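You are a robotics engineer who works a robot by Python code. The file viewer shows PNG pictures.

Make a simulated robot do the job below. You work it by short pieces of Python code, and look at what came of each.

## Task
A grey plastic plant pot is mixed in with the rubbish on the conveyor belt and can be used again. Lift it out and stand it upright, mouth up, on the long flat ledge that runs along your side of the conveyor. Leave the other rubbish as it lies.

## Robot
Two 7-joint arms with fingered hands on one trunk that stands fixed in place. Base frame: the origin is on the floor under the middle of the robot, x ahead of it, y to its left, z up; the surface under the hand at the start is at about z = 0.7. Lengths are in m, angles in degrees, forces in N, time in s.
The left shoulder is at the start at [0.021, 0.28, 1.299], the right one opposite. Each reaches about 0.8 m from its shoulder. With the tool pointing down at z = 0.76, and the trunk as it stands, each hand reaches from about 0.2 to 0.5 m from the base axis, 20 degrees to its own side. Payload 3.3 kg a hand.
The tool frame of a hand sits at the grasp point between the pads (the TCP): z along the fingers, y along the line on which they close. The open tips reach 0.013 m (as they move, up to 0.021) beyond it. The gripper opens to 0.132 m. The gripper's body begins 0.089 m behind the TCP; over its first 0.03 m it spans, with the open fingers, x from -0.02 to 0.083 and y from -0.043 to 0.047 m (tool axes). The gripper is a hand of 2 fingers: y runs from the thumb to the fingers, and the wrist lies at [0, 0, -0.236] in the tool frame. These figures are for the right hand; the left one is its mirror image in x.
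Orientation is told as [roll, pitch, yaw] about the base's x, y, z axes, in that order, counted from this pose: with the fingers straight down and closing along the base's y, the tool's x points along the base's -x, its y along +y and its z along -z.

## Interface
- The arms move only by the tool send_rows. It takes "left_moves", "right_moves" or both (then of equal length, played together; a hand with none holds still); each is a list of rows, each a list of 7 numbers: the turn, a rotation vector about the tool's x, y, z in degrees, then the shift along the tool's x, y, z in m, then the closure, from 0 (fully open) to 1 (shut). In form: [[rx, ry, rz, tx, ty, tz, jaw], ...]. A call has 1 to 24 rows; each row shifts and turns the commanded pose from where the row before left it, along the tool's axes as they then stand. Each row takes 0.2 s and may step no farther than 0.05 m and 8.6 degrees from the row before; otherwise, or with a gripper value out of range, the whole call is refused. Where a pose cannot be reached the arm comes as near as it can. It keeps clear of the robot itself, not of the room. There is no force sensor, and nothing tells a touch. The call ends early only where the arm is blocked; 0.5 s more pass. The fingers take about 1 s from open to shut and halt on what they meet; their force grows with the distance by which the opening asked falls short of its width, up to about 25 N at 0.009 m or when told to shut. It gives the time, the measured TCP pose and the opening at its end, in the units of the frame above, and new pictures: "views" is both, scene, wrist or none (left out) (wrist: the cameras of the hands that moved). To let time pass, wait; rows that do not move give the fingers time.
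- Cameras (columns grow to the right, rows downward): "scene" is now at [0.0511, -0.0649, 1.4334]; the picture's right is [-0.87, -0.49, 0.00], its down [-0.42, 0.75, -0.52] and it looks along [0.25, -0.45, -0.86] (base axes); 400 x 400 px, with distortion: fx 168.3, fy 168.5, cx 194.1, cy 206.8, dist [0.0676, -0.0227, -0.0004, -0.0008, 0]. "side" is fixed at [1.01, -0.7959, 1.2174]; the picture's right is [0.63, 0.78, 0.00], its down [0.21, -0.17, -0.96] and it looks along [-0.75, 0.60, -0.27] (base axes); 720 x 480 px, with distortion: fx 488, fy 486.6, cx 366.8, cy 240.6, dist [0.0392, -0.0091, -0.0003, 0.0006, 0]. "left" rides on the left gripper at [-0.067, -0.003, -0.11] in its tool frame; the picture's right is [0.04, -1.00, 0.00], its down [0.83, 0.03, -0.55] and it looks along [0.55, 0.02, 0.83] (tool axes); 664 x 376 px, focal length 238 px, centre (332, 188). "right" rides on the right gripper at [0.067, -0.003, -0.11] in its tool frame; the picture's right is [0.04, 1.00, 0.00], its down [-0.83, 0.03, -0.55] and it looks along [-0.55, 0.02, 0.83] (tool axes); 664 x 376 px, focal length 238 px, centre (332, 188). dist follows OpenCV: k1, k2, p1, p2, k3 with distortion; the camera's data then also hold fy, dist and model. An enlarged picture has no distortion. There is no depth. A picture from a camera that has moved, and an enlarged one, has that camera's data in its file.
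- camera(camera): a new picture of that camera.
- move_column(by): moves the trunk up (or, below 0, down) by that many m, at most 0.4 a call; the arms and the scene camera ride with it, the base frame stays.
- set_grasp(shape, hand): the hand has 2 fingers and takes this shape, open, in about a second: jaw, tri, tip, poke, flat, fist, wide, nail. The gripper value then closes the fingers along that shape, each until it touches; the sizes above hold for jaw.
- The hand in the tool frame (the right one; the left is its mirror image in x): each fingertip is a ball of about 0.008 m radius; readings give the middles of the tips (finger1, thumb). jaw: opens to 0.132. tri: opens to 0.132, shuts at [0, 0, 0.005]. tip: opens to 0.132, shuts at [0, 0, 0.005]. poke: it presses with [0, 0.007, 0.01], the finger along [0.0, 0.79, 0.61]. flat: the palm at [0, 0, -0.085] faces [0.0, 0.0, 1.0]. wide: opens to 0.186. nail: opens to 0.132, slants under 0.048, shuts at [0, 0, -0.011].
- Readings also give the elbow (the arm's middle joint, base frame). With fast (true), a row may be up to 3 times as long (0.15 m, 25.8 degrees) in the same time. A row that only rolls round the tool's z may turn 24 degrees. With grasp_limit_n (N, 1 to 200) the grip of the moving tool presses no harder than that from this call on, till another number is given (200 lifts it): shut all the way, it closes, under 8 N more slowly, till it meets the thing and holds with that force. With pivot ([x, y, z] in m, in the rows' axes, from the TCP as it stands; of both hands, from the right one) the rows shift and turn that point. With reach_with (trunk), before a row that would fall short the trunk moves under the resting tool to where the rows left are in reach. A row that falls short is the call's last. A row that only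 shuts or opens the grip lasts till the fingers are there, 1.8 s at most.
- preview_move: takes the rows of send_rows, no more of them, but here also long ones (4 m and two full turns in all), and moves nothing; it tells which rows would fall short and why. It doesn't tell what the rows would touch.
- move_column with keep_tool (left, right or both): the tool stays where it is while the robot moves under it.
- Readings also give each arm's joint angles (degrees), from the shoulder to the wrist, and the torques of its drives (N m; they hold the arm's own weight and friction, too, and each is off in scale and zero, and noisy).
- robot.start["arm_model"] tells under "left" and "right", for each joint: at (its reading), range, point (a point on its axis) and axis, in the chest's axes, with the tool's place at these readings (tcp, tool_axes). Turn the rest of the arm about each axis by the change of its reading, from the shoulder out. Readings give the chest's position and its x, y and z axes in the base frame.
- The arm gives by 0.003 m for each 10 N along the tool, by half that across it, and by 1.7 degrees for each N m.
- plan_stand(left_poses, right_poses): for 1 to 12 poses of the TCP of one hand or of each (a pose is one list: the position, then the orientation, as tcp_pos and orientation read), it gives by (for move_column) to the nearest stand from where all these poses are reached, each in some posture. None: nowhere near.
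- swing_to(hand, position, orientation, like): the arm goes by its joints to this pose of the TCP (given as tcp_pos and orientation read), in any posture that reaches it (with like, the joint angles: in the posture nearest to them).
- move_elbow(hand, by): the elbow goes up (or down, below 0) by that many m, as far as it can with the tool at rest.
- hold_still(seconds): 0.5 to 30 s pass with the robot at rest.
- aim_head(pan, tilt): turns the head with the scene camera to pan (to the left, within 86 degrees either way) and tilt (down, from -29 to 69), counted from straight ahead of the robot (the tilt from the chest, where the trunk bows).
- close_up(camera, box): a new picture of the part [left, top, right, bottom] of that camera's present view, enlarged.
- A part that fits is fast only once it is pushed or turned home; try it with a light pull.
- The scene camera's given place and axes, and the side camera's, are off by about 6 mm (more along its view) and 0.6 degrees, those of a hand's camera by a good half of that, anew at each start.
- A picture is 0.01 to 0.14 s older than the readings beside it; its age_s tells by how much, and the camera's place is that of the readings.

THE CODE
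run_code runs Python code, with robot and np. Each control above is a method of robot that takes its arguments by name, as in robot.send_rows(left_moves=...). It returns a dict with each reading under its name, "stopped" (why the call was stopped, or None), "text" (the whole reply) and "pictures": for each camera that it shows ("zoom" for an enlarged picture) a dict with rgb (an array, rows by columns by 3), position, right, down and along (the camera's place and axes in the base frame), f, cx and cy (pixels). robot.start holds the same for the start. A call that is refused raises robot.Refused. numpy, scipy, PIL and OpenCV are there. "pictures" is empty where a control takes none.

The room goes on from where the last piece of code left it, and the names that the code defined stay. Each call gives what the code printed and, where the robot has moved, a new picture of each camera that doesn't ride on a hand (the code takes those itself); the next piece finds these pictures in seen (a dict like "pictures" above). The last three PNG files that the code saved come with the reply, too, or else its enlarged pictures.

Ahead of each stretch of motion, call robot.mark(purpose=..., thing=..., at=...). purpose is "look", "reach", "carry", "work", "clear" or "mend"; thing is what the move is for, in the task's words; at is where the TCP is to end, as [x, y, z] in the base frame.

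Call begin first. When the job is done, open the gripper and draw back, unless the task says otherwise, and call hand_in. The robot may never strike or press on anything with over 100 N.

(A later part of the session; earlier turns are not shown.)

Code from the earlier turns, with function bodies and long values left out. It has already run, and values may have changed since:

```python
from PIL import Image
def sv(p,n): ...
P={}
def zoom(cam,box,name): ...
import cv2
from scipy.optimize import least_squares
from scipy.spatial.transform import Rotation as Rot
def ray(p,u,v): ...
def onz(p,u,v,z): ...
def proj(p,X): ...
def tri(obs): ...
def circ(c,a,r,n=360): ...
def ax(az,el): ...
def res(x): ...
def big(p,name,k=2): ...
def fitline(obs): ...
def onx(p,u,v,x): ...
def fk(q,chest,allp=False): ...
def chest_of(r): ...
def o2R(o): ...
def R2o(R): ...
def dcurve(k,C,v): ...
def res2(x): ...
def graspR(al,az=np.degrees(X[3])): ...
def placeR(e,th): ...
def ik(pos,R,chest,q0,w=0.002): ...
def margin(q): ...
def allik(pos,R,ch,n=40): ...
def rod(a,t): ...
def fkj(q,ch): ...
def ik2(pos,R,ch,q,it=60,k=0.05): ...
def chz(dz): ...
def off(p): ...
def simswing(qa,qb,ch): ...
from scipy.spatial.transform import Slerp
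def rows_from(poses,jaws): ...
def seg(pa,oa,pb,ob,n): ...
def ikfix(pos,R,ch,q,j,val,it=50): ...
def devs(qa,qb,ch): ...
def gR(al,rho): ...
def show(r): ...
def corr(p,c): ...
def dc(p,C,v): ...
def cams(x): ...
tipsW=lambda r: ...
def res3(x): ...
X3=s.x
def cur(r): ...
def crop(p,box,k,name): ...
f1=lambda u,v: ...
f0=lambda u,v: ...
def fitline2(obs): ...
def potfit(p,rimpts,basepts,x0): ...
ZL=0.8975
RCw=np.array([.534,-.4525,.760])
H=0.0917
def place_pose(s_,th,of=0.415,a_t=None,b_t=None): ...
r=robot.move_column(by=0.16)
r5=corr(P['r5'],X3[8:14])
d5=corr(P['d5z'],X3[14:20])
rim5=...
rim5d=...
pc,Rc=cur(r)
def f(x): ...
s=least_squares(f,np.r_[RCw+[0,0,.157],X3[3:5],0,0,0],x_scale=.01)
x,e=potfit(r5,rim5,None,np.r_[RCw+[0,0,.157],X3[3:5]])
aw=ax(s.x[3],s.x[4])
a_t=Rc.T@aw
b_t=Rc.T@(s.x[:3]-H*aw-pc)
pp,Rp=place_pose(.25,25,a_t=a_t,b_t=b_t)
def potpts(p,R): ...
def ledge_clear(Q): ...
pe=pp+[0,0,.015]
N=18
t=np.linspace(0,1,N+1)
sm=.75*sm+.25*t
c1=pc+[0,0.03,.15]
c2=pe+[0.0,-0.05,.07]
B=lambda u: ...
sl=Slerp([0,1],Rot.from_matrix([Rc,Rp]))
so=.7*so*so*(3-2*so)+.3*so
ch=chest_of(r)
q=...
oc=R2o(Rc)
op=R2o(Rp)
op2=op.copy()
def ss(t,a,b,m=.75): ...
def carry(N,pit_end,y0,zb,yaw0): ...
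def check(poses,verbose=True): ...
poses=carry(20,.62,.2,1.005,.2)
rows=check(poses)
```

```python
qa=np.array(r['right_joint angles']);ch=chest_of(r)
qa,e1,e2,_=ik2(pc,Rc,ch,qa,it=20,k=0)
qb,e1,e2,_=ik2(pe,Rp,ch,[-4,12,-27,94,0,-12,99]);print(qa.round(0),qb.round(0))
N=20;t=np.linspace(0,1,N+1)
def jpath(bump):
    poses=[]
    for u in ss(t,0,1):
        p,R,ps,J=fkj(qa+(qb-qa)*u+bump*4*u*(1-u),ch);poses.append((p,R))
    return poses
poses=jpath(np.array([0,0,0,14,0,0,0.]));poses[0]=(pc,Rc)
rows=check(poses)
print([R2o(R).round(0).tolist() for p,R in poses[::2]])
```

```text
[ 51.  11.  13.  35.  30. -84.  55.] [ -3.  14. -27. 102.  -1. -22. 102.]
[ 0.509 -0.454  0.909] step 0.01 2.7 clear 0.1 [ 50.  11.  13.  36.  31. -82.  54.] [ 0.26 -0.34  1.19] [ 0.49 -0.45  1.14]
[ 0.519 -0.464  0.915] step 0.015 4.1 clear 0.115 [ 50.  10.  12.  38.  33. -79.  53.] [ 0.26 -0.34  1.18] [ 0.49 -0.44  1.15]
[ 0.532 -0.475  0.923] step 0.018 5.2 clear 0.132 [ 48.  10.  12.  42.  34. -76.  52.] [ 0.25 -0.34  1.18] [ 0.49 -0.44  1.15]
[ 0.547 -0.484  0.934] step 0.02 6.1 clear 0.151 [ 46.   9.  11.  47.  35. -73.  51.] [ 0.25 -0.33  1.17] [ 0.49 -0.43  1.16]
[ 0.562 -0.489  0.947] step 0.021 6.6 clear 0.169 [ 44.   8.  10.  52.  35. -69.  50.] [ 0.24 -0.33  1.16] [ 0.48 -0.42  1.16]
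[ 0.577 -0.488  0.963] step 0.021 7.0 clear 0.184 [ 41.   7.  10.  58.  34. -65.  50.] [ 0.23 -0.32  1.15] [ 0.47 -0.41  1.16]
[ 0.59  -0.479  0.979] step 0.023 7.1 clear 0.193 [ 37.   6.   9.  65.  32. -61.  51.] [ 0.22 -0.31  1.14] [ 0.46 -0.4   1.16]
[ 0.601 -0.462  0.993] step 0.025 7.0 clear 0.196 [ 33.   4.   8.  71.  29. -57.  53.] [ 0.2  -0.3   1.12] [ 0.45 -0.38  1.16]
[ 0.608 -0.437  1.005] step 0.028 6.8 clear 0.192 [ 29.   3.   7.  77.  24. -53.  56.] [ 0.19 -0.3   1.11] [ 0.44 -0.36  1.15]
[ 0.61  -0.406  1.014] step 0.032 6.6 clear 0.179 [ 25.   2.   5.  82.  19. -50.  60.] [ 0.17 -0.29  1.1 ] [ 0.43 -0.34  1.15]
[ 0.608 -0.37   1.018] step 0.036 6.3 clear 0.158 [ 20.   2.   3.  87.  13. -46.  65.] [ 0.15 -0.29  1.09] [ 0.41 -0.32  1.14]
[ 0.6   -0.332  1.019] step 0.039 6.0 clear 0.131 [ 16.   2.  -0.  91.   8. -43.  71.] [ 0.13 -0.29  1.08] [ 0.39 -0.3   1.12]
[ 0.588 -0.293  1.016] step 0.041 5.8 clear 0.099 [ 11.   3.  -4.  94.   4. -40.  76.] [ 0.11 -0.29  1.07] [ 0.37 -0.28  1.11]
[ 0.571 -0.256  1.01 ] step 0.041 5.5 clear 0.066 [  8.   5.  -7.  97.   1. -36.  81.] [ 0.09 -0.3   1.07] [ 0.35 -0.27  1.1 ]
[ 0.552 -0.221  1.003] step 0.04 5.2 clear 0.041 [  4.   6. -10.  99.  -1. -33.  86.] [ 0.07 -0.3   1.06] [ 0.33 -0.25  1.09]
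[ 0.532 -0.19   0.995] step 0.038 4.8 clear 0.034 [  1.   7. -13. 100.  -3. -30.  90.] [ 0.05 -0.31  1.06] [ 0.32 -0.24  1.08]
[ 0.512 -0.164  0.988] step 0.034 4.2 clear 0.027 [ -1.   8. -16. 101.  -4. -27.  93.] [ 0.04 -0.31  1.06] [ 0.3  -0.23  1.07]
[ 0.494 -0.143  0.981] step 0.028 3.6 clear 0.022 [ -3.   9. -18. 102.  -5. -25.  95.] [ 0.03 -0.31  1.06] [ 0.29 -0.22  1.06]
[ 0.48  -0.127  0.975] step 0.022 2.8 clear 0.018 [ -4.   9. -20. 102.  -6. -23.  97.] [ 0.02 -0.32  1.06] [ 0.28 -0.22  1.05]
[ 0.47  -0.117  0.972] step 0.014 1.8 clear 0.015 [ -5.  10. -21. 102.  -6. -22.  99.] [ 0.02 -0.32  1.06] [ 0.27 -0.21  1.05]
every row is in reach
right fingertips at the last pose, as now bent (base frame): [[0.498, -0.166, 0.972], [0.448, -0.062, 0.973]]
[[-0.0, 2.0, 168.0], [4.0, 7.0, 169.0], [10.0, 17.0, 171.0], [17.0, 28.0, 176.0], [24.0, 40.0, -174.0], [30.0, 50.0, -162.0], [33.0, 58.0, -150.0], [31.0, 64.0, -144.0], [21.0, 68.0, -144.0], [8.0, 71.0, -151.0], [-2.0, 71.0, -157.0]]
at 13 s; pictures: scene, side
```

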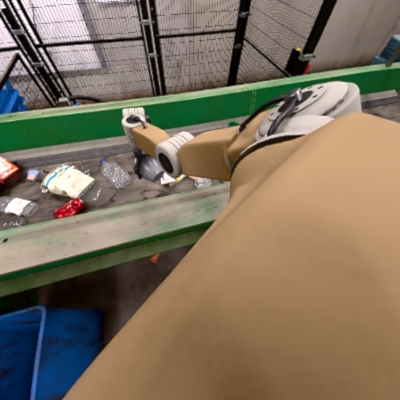

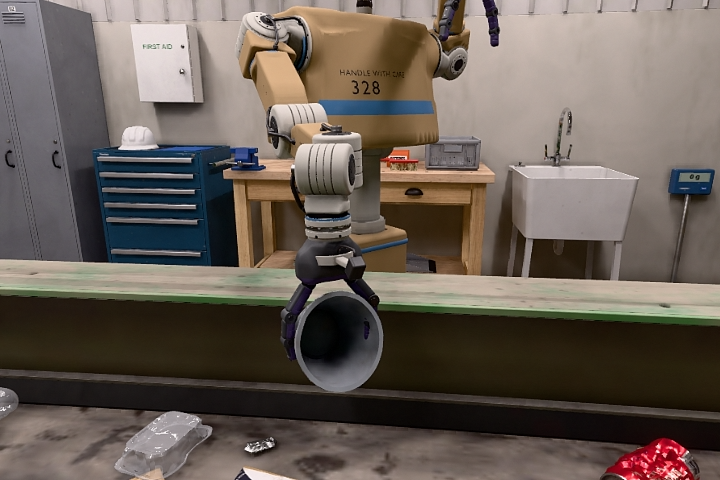

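```python
def mixpath(w,lead):
    pa=carry(20,.62,.15,1.005,.2);out=[]
    for i,(u,v) in enumerate(zip(ss(t,0,1),ss(t,0,lead))):
        pj=fkj(qa+(qb-qa)*u+np.array([0,0,0,14,0,0,0.])*4*u*(1-u),ch)[0]
        R=fkj(qa+(qb-qa)*v+np.array([0,0,0,14,0,0,0.])*4*v*(1-v),ch)[1]
        out.append((w*pj+(1-w)*pa[i][0],R))
    out[0]=(pc,Rc);return out
poses=mixpath(.3,.9);rows=check(poses)
```

```text
[ 0.505 -0.449  0.91 ] step 0.005 3.1 clear 0.093 [ 48.  10.  12.  41.  34. -84.  53.] [ 0.25 -0.34  1.18] [ 0.49 -0.44  1.15]
[ 0.508 -0.452  0.916] step 0.008 4.8 clear 0.098 [ 44.   9.   9.  49.  39. -84.  50.] [ 0.24 -0.33  1.16] [ 0.48 -0.43  1.15]
[ 0.512 -0.456  0.925] step 0.01 6.1 clear 0.105 [ 39.   9.   6.  58.  43. -83.  49.] [ 0.22 -0.33  1.14] [ 0.46 -0.41  1.15]
[ 0.515 -0.453  0.936] step 0.012 7.0 clear 0.109 [ 34.   8.   2.  68.  46. -81.  49.] [ 0.2  -0.32  1.13] [ 0.45 -0.4   1.15]
[ 0.519 -0.445  0.949] step 0.015 7.6 clear 0.11 [ 29.   8.  -2.  77.  47. -77.  50.] [ 0.18 -0.32  1.11] [ 0.43 -0.37  1.15]
[ 0.522 -0.433  0.962] step 0.019 7.8 clear 0.11 [ 23.   8.  -5.  85.  47. -72.  52.] [ 0.16 -0.32  1.09] [ 0.4  -0.35  1.15]
[ 0.525 -0.415  0.975] step 0.022 7.8 clear 0.107 [ 18.   7.  -7.  92.  45. -66.  54.] [ 0.14 -0.31  1.08] [ 0.38 -0.33  1.14]
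[ 0.527 -0.393  0.987] step 0.025 7.6 clear 0.102 [ 13.   7.  -8.  98.  39. -60.  58.] [ 0.11 -0.31  1.07] [ 0.36 -0.32  1.14]
[ 0.527 -0.368  0.997] step 0.028 7.3 clear 0.093 [  8.   7.  -9. 103.  32. -54.  63.] [ 0.09 -0.31  1.07] [ 0.34 -0.3   1.13]
[ 0.526 -0.339  1.005] step 0.03 7.0 clear 0.081 [  4.   8. -10. 106.  24. -49.  69.] [ 0.07 -0.31  1.06] [ 0.33 -0.29  1.12]
[ 0.523 -0.309  1.009] step 0.031 6.7 clear 0.067 [  1.  10. -11. 108.  17. -45.  76.] [ 0.05 -0.32  1.06] [ 0.31 -0.28  1.11]
[ 0.519 -0.277  1.009] step 0.032 6.3 clear 0.052 [ -1.  11. -13. 108.  10. -40.  83.] [ 0.04 -0.33  1.06] [ 0.3  -0.27  1.1 ]
[ 0.513 -0.246  1.008] step 0.031 6.0 clear 0.044 [ -2.  13. -14. 108.   5. -36.  88.] [ 0.04 -0.34  1.06] [ 0.29 -0.27  1.1 ]
[ 0.506 -0.217  1.003] step 0.031 5.5 clear 0.041 [ -3.  13. -15. 108.   1. -32.  93.] [ 0.03 -0.34  1.06] [ 0.29 -0.26  1.09]
[ 0.499 -0.19   0.998] step 0.029 5.0 clear 0.037 [ -3.  14. -17. 107.  -3. -29.  97.] [ 0.03 -0.34  1.06] [ 0.29 -0.25  1.08]
[ 0.492 -0.166  0.991] step 0.026 4.2 clear 0.032 [ -3.  14. -18. 105.  -5. -26. 100.] [ 0.03 -0.34  1.06] [ 0.28 -0.24  1.07]
[ 0.484 -0.146  0.985] step 0.022 3.2 clear 0.027 [ -4.  13. -19. 104.  -7. -24. 102.] [ 0.03 -0.34  1.06] [ 0.28 -0.23  1.06]
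[ 0.478 -0.13   0.979] step 0.018 2.1 clear 0.022 [ -4.  12. -20. 103.  -7. -23. 102.] [ 0.03 -0.33  1.06] [ 0.28 -0.23  1.06]
[ 0.473 -0.12   0.975] step 0.012 0.0 clear 0.018 [ -4.  11. -22. 103.  -5. -22. 100.] [ 0.02 -0.33  1.06] [ 0.27 -0.22  1.05]
[ 0.47  -0.117  0.972] step 0.005 0.0 clear 0.015 [ -5.  11. -23. 102.  -4. -22. 100.] [ 0.02 -0.33  1.06] [ 0.27 -0.21  1.05]
every row is in reach
right fingertips at the last pose, as now bent (base frame): [[0.498, -0.166, 0.972], [0.449, -0.063, 0.973]]
at 13 s; pictures: scene, side
```

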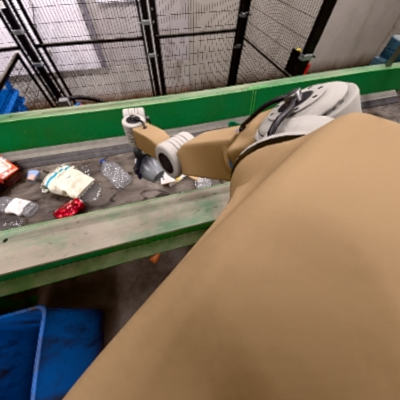

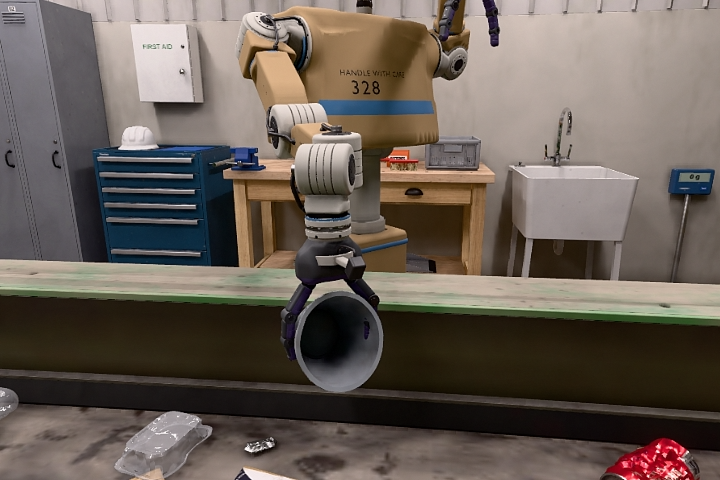

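```python
robot.mark(purpose='carry',thing='grey plastic plant pot',at=[float(v) for v in pp])
r=robot.send_rows(right_moves=rows,views='wrist');show(r);rr6=r
P['r6']=r['pictures']['right'];big(P['r6'],'r6b.png')
u,v=proj(P['side0'],np.array(r['right_tcp_pos']))[0];zoom('side',[int(u-75),int(v-50),int(u+75),int(v+50)],'d6z')
sc=robot.camera(camera='scene')['pictures']['scene'];u,v=proj(sc,np.array(r['right_tcp_pos']))[0];print(u,v)
zoom('scene',[max(0,int(u-45)),int(v-45),max(0,int(u-45))+90,int(v+45)],'s6z')
```

```text
stopped None
time 17.5
right_tcp_pos [0.4694, -0.118, 0.9755]
right_orientation [-2.1, 71.3, -157.0]
right_grip_width 0.0997
right_fingertips [[0.0001, 0.0554, 0.0061], [-0.0001, -0.0578, 0.0045]]
right_joint angles [-9.0, -2.3, -6.8, 103.5, -18.6, -23.9, 88.9]
right_joint torques [3.84, -1.16, -1.01, 5.7, -0.24, 0.92, 0.03]
right_elbow [-0.0002, -0.265, 1.0551]
chest position [0.0029, -0.0022, 1.349]
left_tcp_pos [0.3462, -0.0066, 1.3501]
d6z {'position': array([ 1.01  , -0.7959,  1.2174]), 'right': array([0.626 , 0.7799, 0.    ]), 'down': array([ 0.209 , -0.1677, -0.9634]), 'along': array([-0.7513,  0.6031, -0.2679]), 'f': 2348.0, 'cx': -143.7, 'cy': 224.5, 'age_s': 0.131} (482, 720, 3)
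90.80194558570648 220.23715560451103
s6z {'position': array([ 0.0492, -0.0631,  1.4838]), 'right': array([-0.8707, -0.4918,  0.0016]), 'down': array([-0.4219,  0.7453, -0.5163]), 'along': array([ 0.2527, -0.4502, -0.8564]), 'f': 758.8, 'cx': 654.3, 'cy': 141.5, 'age_s': 0.136} (400, 400, 3)
at 18 s; pictures: scene, side, r6b.png, d6z.png, s6z.png
```

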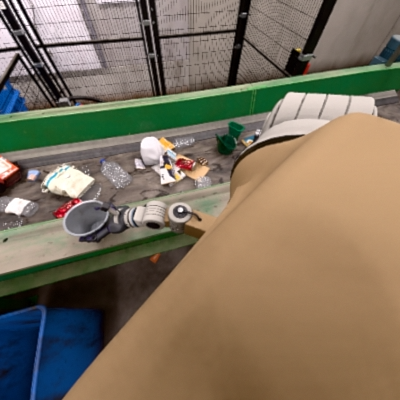

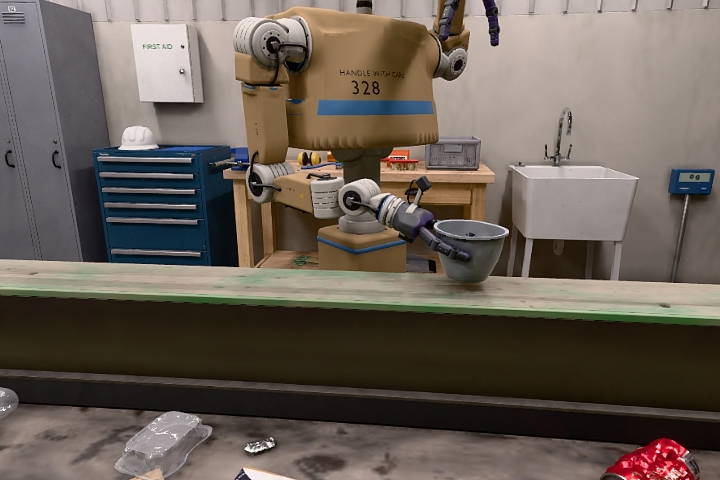

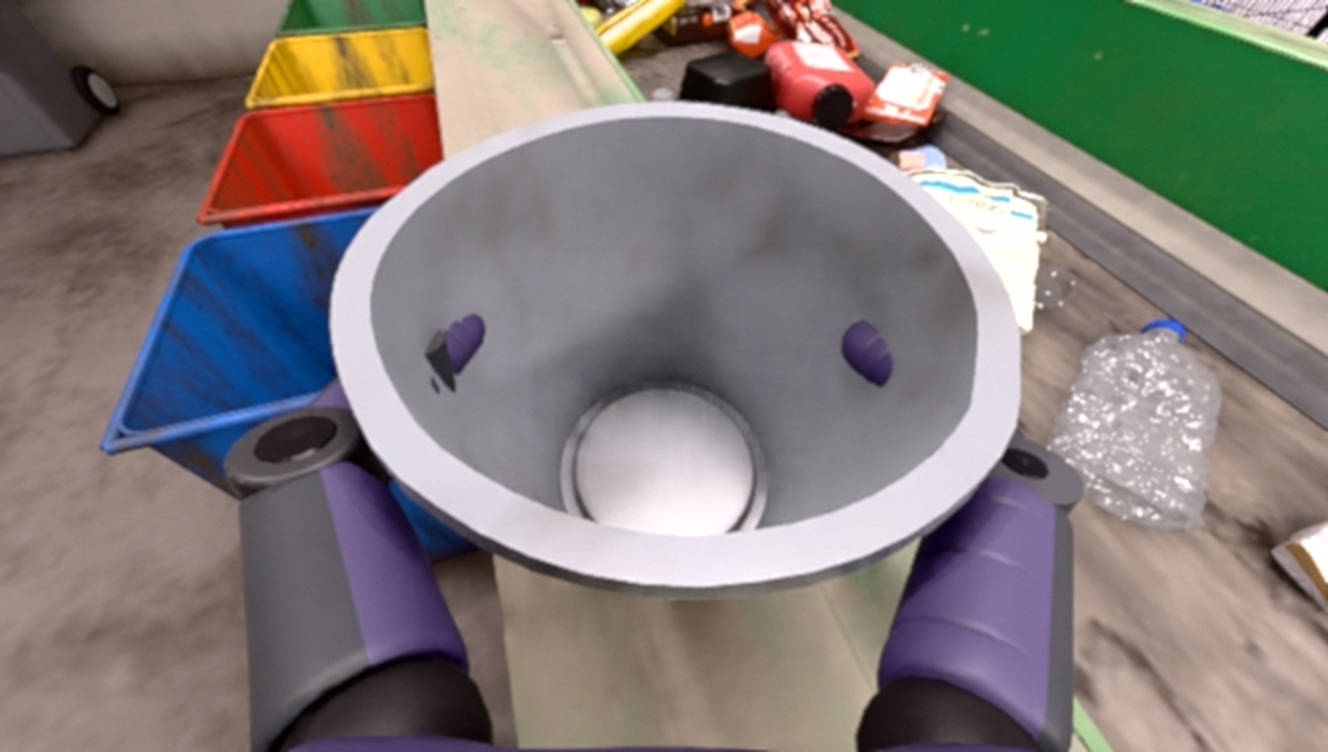

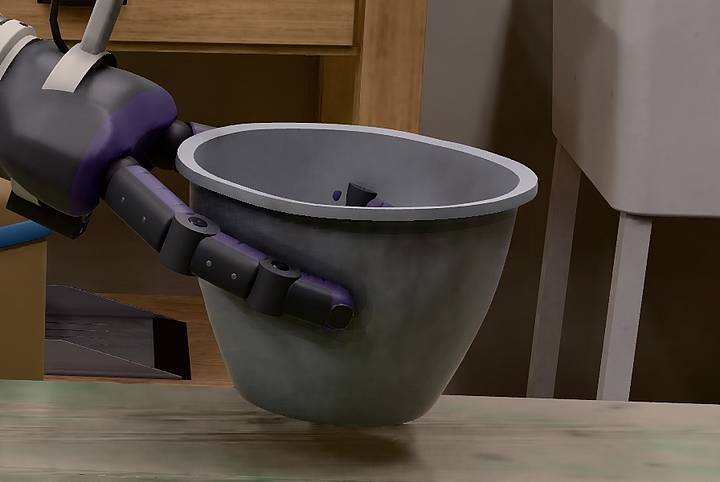

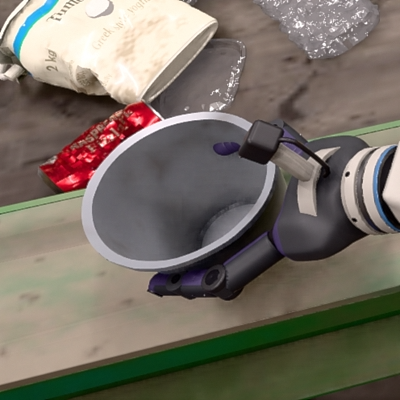

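```python
pc,Rc=cur(r)
r6=corr(P['r6'],X3[8:14]);d6=corr(P['d6z'],X3[14:20]);s6=corr(P['s6z'],X3[20:26])
rim6=np.array([(330,315),(352,238),(430,165),(550,115),(660,102),(790,118),(900,170),(985,252),(1021,360),(1000,452),(900,540),(780,577),(670,586),(530,555),(410,497),(345,395)])/2
rim6d=np.array([(176,152),(200,132),(280,122),(370,125),(450,141),(515,160),(538,178),(510,196),(440,205),(360,209),(280,198),(210,178)])
base6d=np.array([(243,398),(270,412),(310,422),(360,427),(400,423),(424,414)])
rim6s=np.array([(82,210),(98,165),(140,128),(200,112),(245,121),(265,205),(225,248),(170,269),(125,267),(93,246)])
def f(x):
    a=ax(0,np.pi/2)+np.r_[x[3:5],0];a/=np.linalg.norm(a);C=circ(x[:3],a,x[11],180);Bc=circ(x[:3]-a*x[12],a,.0375,180)
    return np.r_[dc(r6,C,rim6),dc(d6,C+x[5:8],rim6d),dc(d6,Bc+x[5:8],base6d),0.7*dc(s6,C+x[8:11],rim6s),0.3*x[5:11],0.3*(x[11]-.0666),0.2*(x[12]-H)]
s=least_squares(f,np.r_[pc+Rc@(b_t+H*a_t),0,0,np.zeros(6),.0666,H],x_scale=.01);print(s.x,f(s.x).round(4))
a=np.r_[s.x[3:5],1];a/=np.linalg.norm(a);bw=s.x[:3]-a*s.x[12];print('tilt',np.degrees(s.x[3:5]),'base',bw,off(bw),'in side cam',bw+s.x[5:8],'pred',pc+Rc@b_t)
im=P['d6z']['rgb'].copy()
for C,col in ((circ(s.x[:3]+s.x[5:8],a,s.x[11]),(255,0,0)),(circ(bw+s.x[5:8],a,.0375),(255,0,0)),(circ(np.r_[(bw+s.x[5:8])[:2],ZL],np.array([0,0,1.]),.0375),(0,255,255))):
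    cv2.polylines(im,[proj(d6,C).round().astype(np.int32)],True,col,1)
for of_ in (.348,.5035):
    cv2.polylines(im,[proj(d6,np.array([[(s_+of_)/2**.5,(s_-of_)/2**.5,ZL] for s_ in (0.1,.5)])).round().astype(np.int32)],False,(255,255,0),1)
Image.fromarray(im).resize((1440,964)).save('ov.png')
```

```text
[ 0.4681 -0.1181  1.0093  0.0044  0.0035  0.0005 -0.0008  0.0014  0.0014
  0.0013 -0.0007  0.0654  0.0907] [ 0.0007 -0.0007 -0.0005 -0.0008 -0.001  -0.0011  0.0002  0.0012  0.0013
 -0.0005 -0.0007 -0.0001 -0.0005  0.0004 -0.0009  0.0015 -0.0002 -0.0017
 -0.0009 -0.0002  0.0019  0.0015 -0.0016 -0.0006  0.0005 -0.0008  0.0004
  0.0014 -0.0005  0.      0.0001 -0.0003 -0.      0.0007 -0.0003 -0.0016
 -0.0011  0.0014  0.0019 -0.0011 -0.001   0.0005  0.0012  0.001   0.0001
 -0.0002  0.0004  0.0004  0.0004 -0.0002 -0.0004 -0.0002]
tilt [0.2496 0.2032] base [ 0.4678 -0.1184  0.9186] 0.41447155849582656 in side cam [ 0.4682 -0.1192  0.92  ] pred [ 0.4694 -0.1173  0.9161]
at 18 s; pictures: ov.png
```

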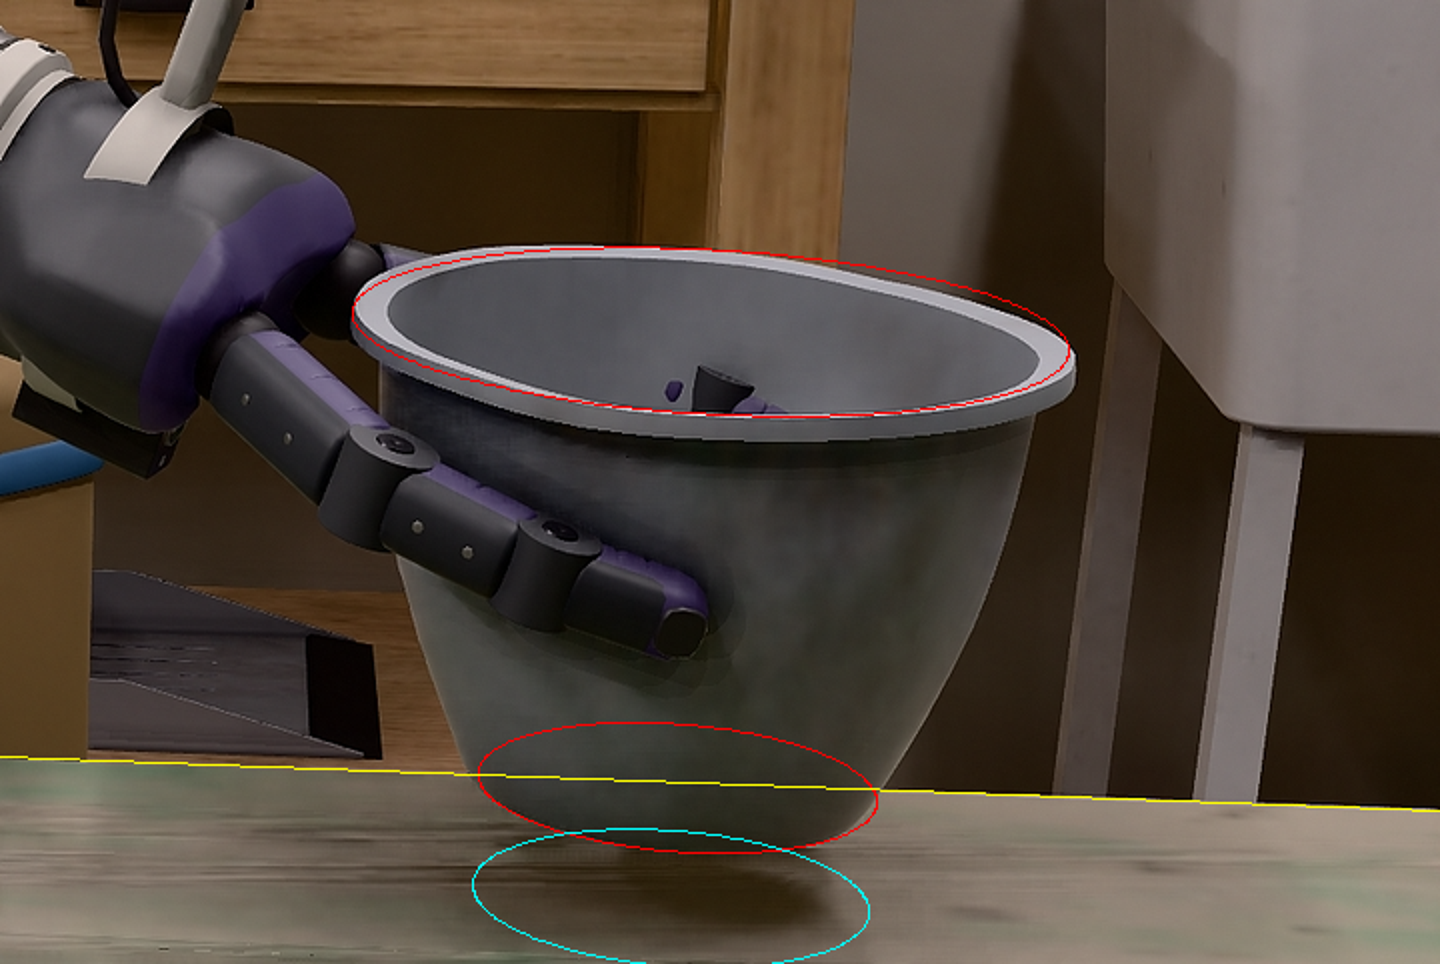

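```python
poses=[(pc-[0,0,d],Rc) for d in (0,.008,.015,.0195,.022)]
robot.mark(purpose='carry',thing='grey plastic plant pot',at=[float(v) for v in poses[-1][0]])
r=robot.send_rows(right_moves=rows_from(poses,[1.0]*4),views='wrist');show(r);rr7=r
P['r7']=r['pictures']['right'];big(P['r7'],'r7b.png')
u,v=proj(P['side0'],np.array(r['right_tcp_pos']))[0];zoom('side',[int(u-75),int(v-50),int(u+75),int(v+50)],'d7z')
d7=corr(P['d7z'],X3[14:20]);im=P['d7z']['rgb'].copy()
for pt in proj(d7,circ(np.r_[(bw+s.x[5:8])[:2],ZL],np.array([0,0,1.]),.0375,24)): cv2.circle(im,tuple(pt.round().astype(int)),1,(0,255,255),-1)
Image.fromarray(im).resize((1440,964)).save('ov.png')
```

```text
stopped None
time 18.5
right_tcp_pos [0.4686, -0.1177, 0.9541]
right_orientation [-2.1, 71.6, -156.7]
right_grip_width 0.0996
right_fingertips [[0.0001, 0.0554, 0.0061], [-0.0001, -0.0578, 0.0045]]
right_joint angles [-8.9, -2.3, -6.7, 98.8, -18.1, -19.4, 87.3]
right_joint torques [3.65, -0.98, -0.64, 3.84, -0.21, 0.32, 0.07]
right_elbow [0.0036, -0.2653, 1.058]
chest position [0.0027, -0.0023, 1.3491]
left_tcp_pos [0.3461, -0.0067, 1.3502]
d7z {'position': array([ 1.01  , -0.7959,  1.2174]), 'right': array([0.626 , 0.7799, 0.    ]), 'down': array([ 0.209 , -0.1677, -0.9634]), 'along': array([-0.7513,  0.6031, -0.2679]), 'f': 2348.0, 'cx': -138.9, 'cy': 171.5, 'age_s': 0.135} (482, 720, 3)
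at 19 s; pictures: scene, side, r7b.png, d7z.png, ov.png
```

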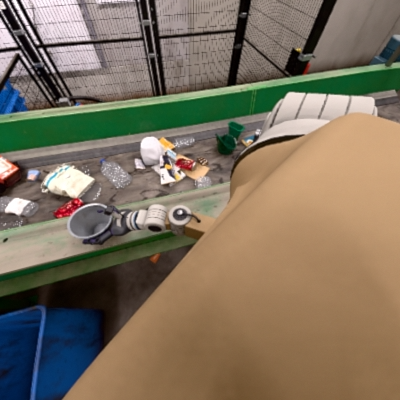

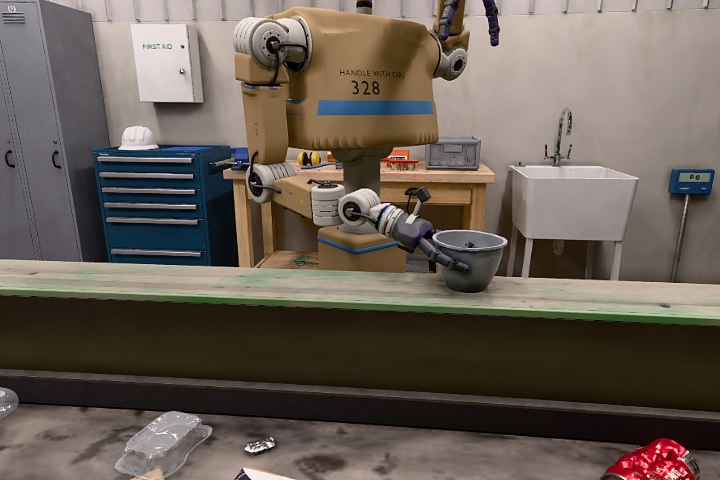

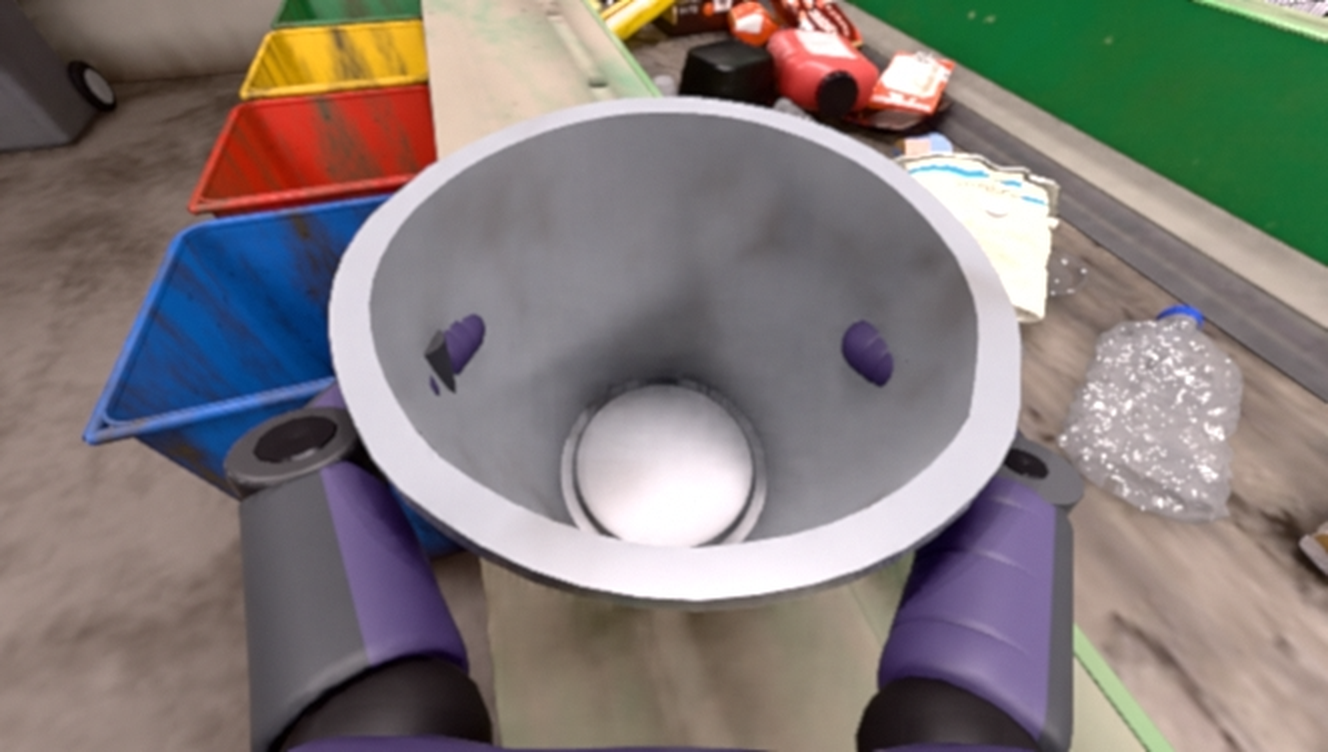

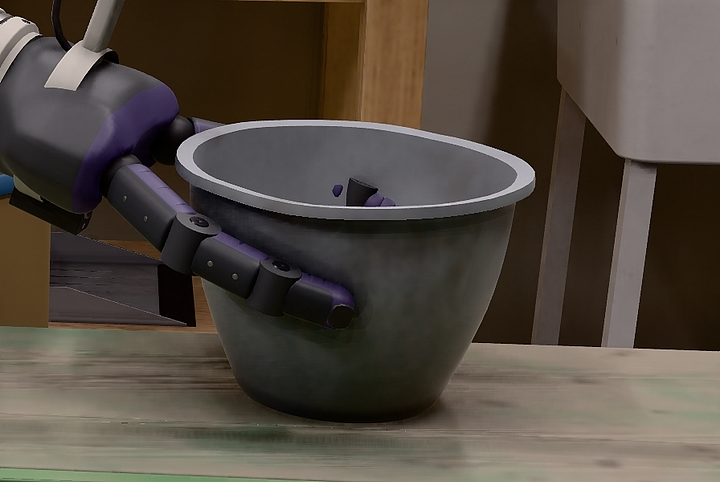

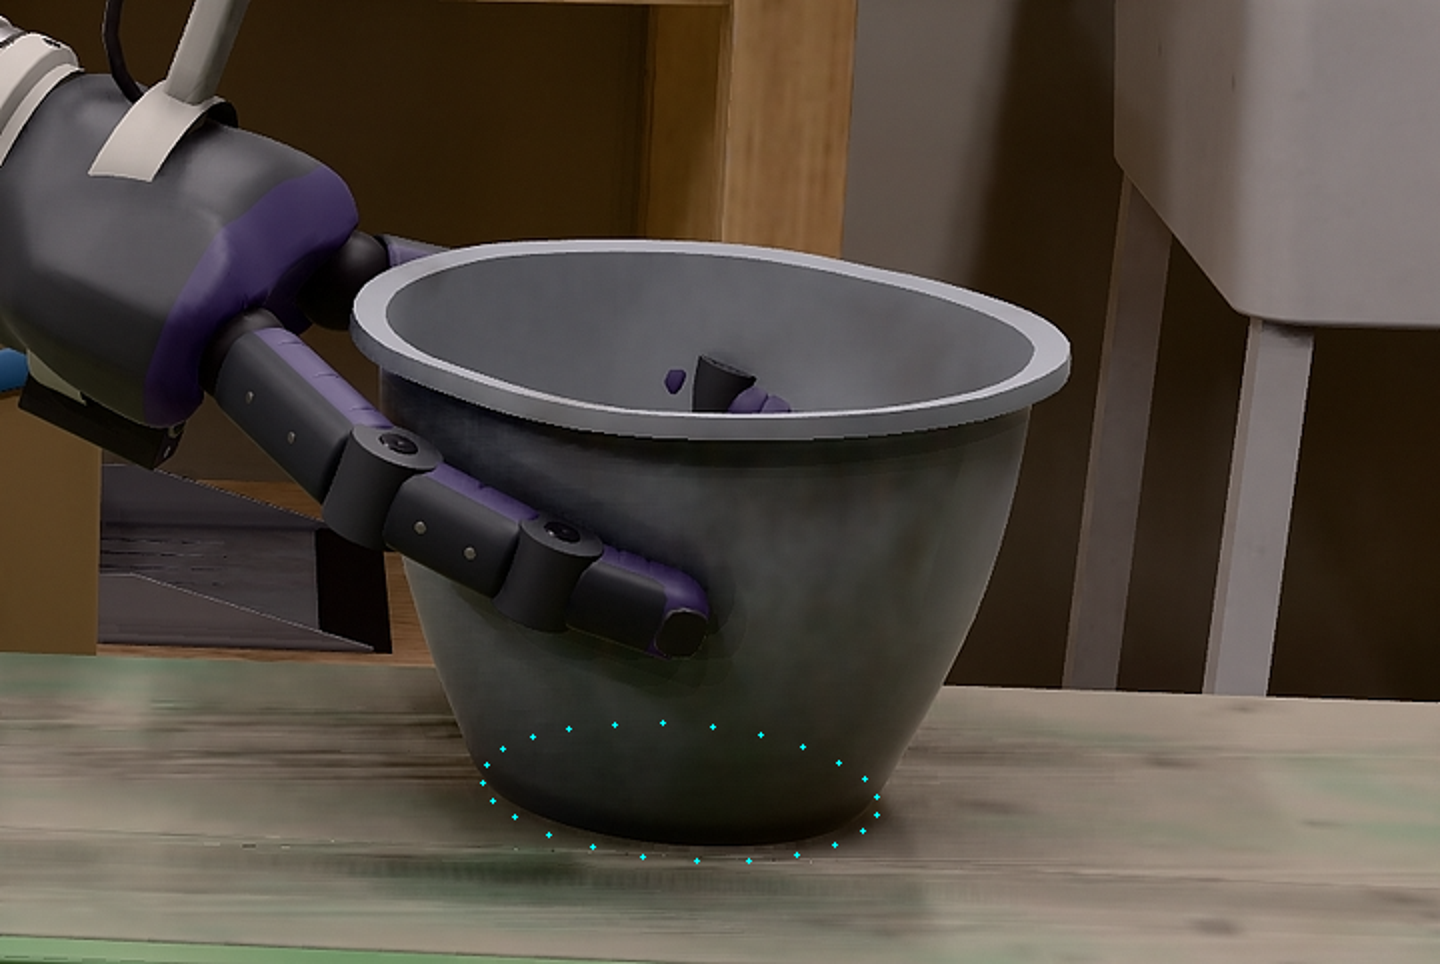

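```python
pc,Rc=cur(r);hd=Rc[:,2].copy();hd[2]=0;hd/=np.linalg.norm(hd);lat=np.array([hd[1],-hd[0],0])
steps=[(0,0,0),(0,0,0),(.008,0,0),(.025,0,0),(.048,.002,0),(.072,.008,.002),(.094,.018,.008),(.110,.029,.016),(.120,.037,.022),(.124,.040,.025)]
poses=[(pc-hd*b+np.array([0,0,u])+lat*l,Rc) for b,u,l in steps]
rows=rows_from(poses,[0.0]*(len(poses)-1));print(poses[-1][0])
print(robot.preview_move(right_moves=rows)['text'])
q=np.array(r['right_joint angles'])
for p,R in poses:
    q,e1,e2,ps=ik2(p,R,chest_of(r),q,it=20,k=0.02);print(p.round(3),q.round(0),ps[3].round(2),ps[5].round(2))
```

```text
[ 0.3675 -0.1937  0.9941]
every row is in reach
right fingertips at the last pose, as now bent (base frame): [[0.396, -0.241, 0.99], [0.347, -0.138, 0.992]]
[ 0.469 -0.118  0.954] [ -8.   1. -10.  98. -15. -18.  90.] [ 0.01 -0.28  1.06] [ 0.27 -0.21  1.03]
[ 0.469 -0.118  0.954] [ -7.   3. -13.  98. -13. -18.  92.] [ 0.01 -0.29  1.06] [ 0.27 -0.21  1.03]
[ 0.461 -0.121  0.954] [ -8.   5. -15.  99. -11. -18.  94.] [ 0.   -0.3   1.06] [ 0.26 -0.22  1.03]
[ 0.446 -0.128  0.954] [-11.   8. -16. 102. -10. -17.  95.] [-0.01 -0.31  1.06] [ 0.24 -0.23  1.03]
[ 0.425 -0.138  0.956] [-15.  11. -16. 106.  -9. -16.  97.] [-0.03 -0.33  1.07] [ 0.22 -0.23  1.03]
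[ 0.404 -0.151  0.962] [-19.  14. -16. 111.  -8. -16.  98.] [-0.05 -0.34  1.07] [ 0.2  -0.25  1.04]
[ 0.387 -0.165  0.972] [-23.  17. -14. 116.  -8. -16. 101.] [-0.06 -0.36  1.08] [ 0.18 -0.26  1.05]
[ 0.376 -0.18   0.983] [-25.  20. -13. 120.  -9. -16. 103.] [-0.08 -0.37  1.09] [ 0.17 -0.28  1.06]
[ 0.37  -0.189  0.991] [-27.  23. -12. 122.  -9. -17. 105.] [-0.08 -0.39  1.1 ] [ 0.17 -0.29  1.07]
[ 0.367 -0.194  0.994] [-28.  24. -11. 123.  -8. -17. 106.] [-0.08 -0.39  1.1 ] [ 0.17 -0.29  1.07]
at 19 s; pictures: scene, side
```

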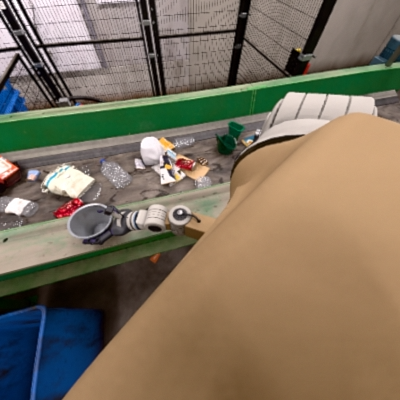

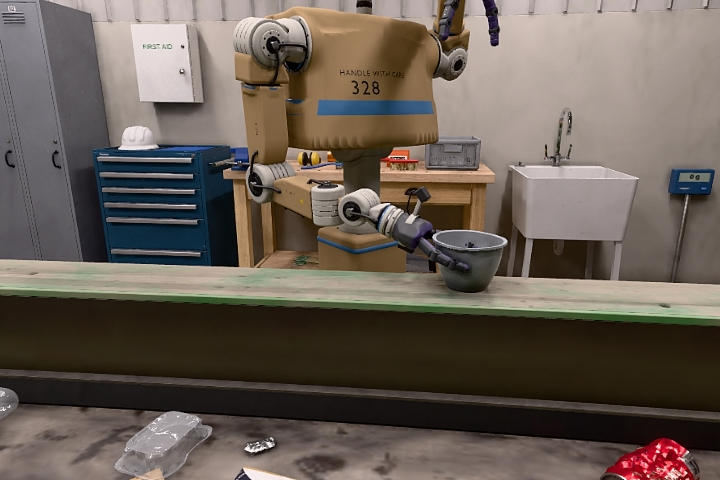

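```python
steps=[(0,0,0),(0,0,0),(.008,0,0),(.025,0,0),(.050,.002,0),(.077,.008,.003),(.104,.019,.013),(.127,.032,.028),(.143,.043,.042),(.152,.049,.051),(.155,.05,.054)]
poses=[(pc-hd*b+np.array([0,0,u])+lat*l,Rc) for b,u,l in steps]
rows=rows_from(poses,[0.0]*(len(poses)-1))
pv=robot.preview_move(right_moves=rows)['text'];print(pv)
if 'every row is in reach' in pv:
    robot.mark(purpose='clear',thing='grey plastic plant pot',at=[float(v) for v in poses[-1][0]])
    r=robot.send_rows(right_moves=rows,views='wrist');show(r)
    P['r8']=r['pictures']['right'];big(P['r8'],'r8b.png')
    zoom('side',[370,195,550,315],'d8z')
    zoom('scene',[30,110,260,270],'s8z')
```

```text
every row is in reach
right fingertips at the last pose, as now bent (base frame): [[0.381, -0.281, 1.0], [0.332, -0.178, 1.002]]
stopped None
time 22.0
right_tcp_pos [0.3531, -0.2331, 1.0035]
right_orientation [-2.2, 71.2, -157.0]
right_grip_width 0.1304
right_fingertips [[-0.0002, 0.0737, 0.0046], [-0.0004, -0.0741, 0.0051]]
right_joint angles [-33.8, 16.5, 7.9, 127.1, -27.5, -14.5, 109.4]
right_joint torques [-0.53, 3.22, 1.0, 4.58, 0.27, 0.82, 0.05]
right_elbow [-0.1127, -0.3679, 1.1016]
chest position [0.0031, -0.0019, 1.347]
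left_tcp_pos [0.3462, -0.0067, 1.3502]
d8z {'position': array([ 1.01  , -0.7959,  1.2174]), 'right': array([0.626 , 0.7799, 0.    ]), 'down': array([ 0.209 , -0.1677, -0.9634]), 'along': array([-0.7513,  0.6031, -0.2679]), 'f': 1956.6, 'cx': -11.7, 'cy': 183.2, 'age_s': 0.133} (482, 720, 3)
s8z {'position': array([ 0.0482, -0.0641,  1.4835]), 'right': array([-0.8707, -0.4917,  0.0007]), 'down': array([-0.4215,  0.7457, -0.5161]), 'along': array([ 0.2533, -0.4496, -0.8566]), 'f': 302.7, 'cx': 282.5, 'cy': 228.9, 'age_s': 0.138} (400, 400, 3)
at 22 s; pictures: scene, side, r8b.png, d8z.png, s8z.png
```

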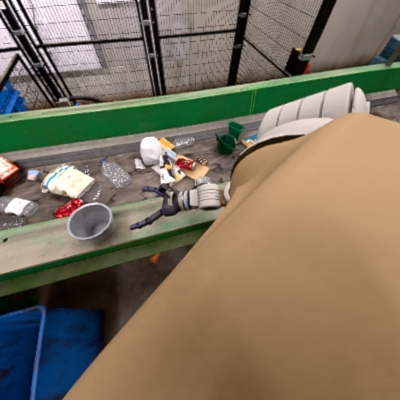

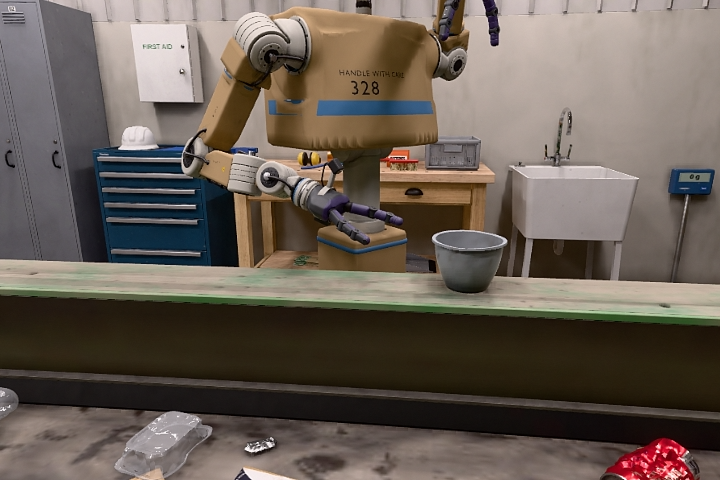

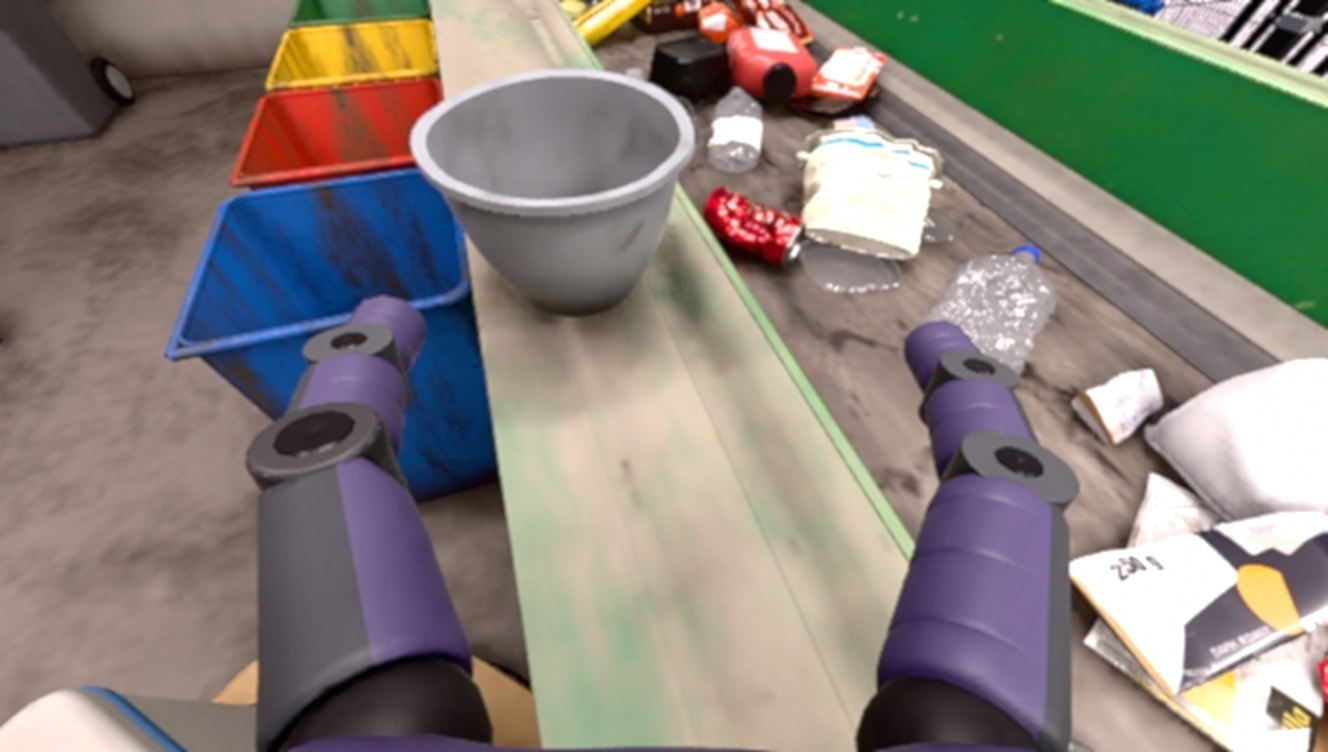

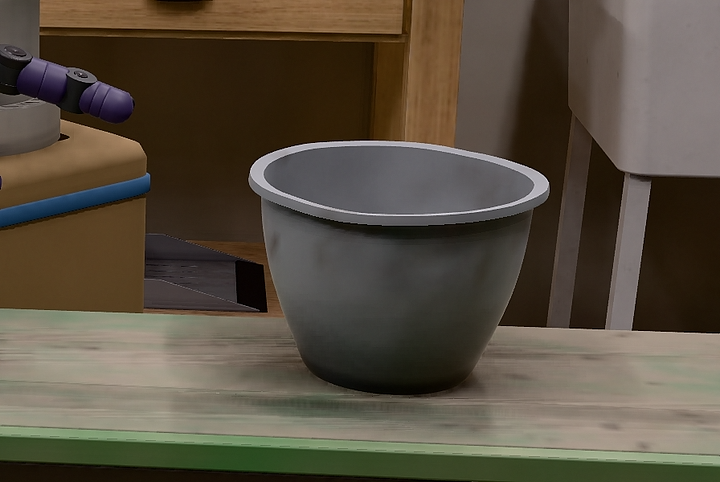

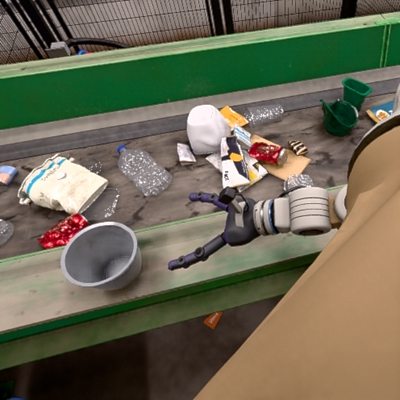

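Request:
hand_in()

```text
Handed in.
```

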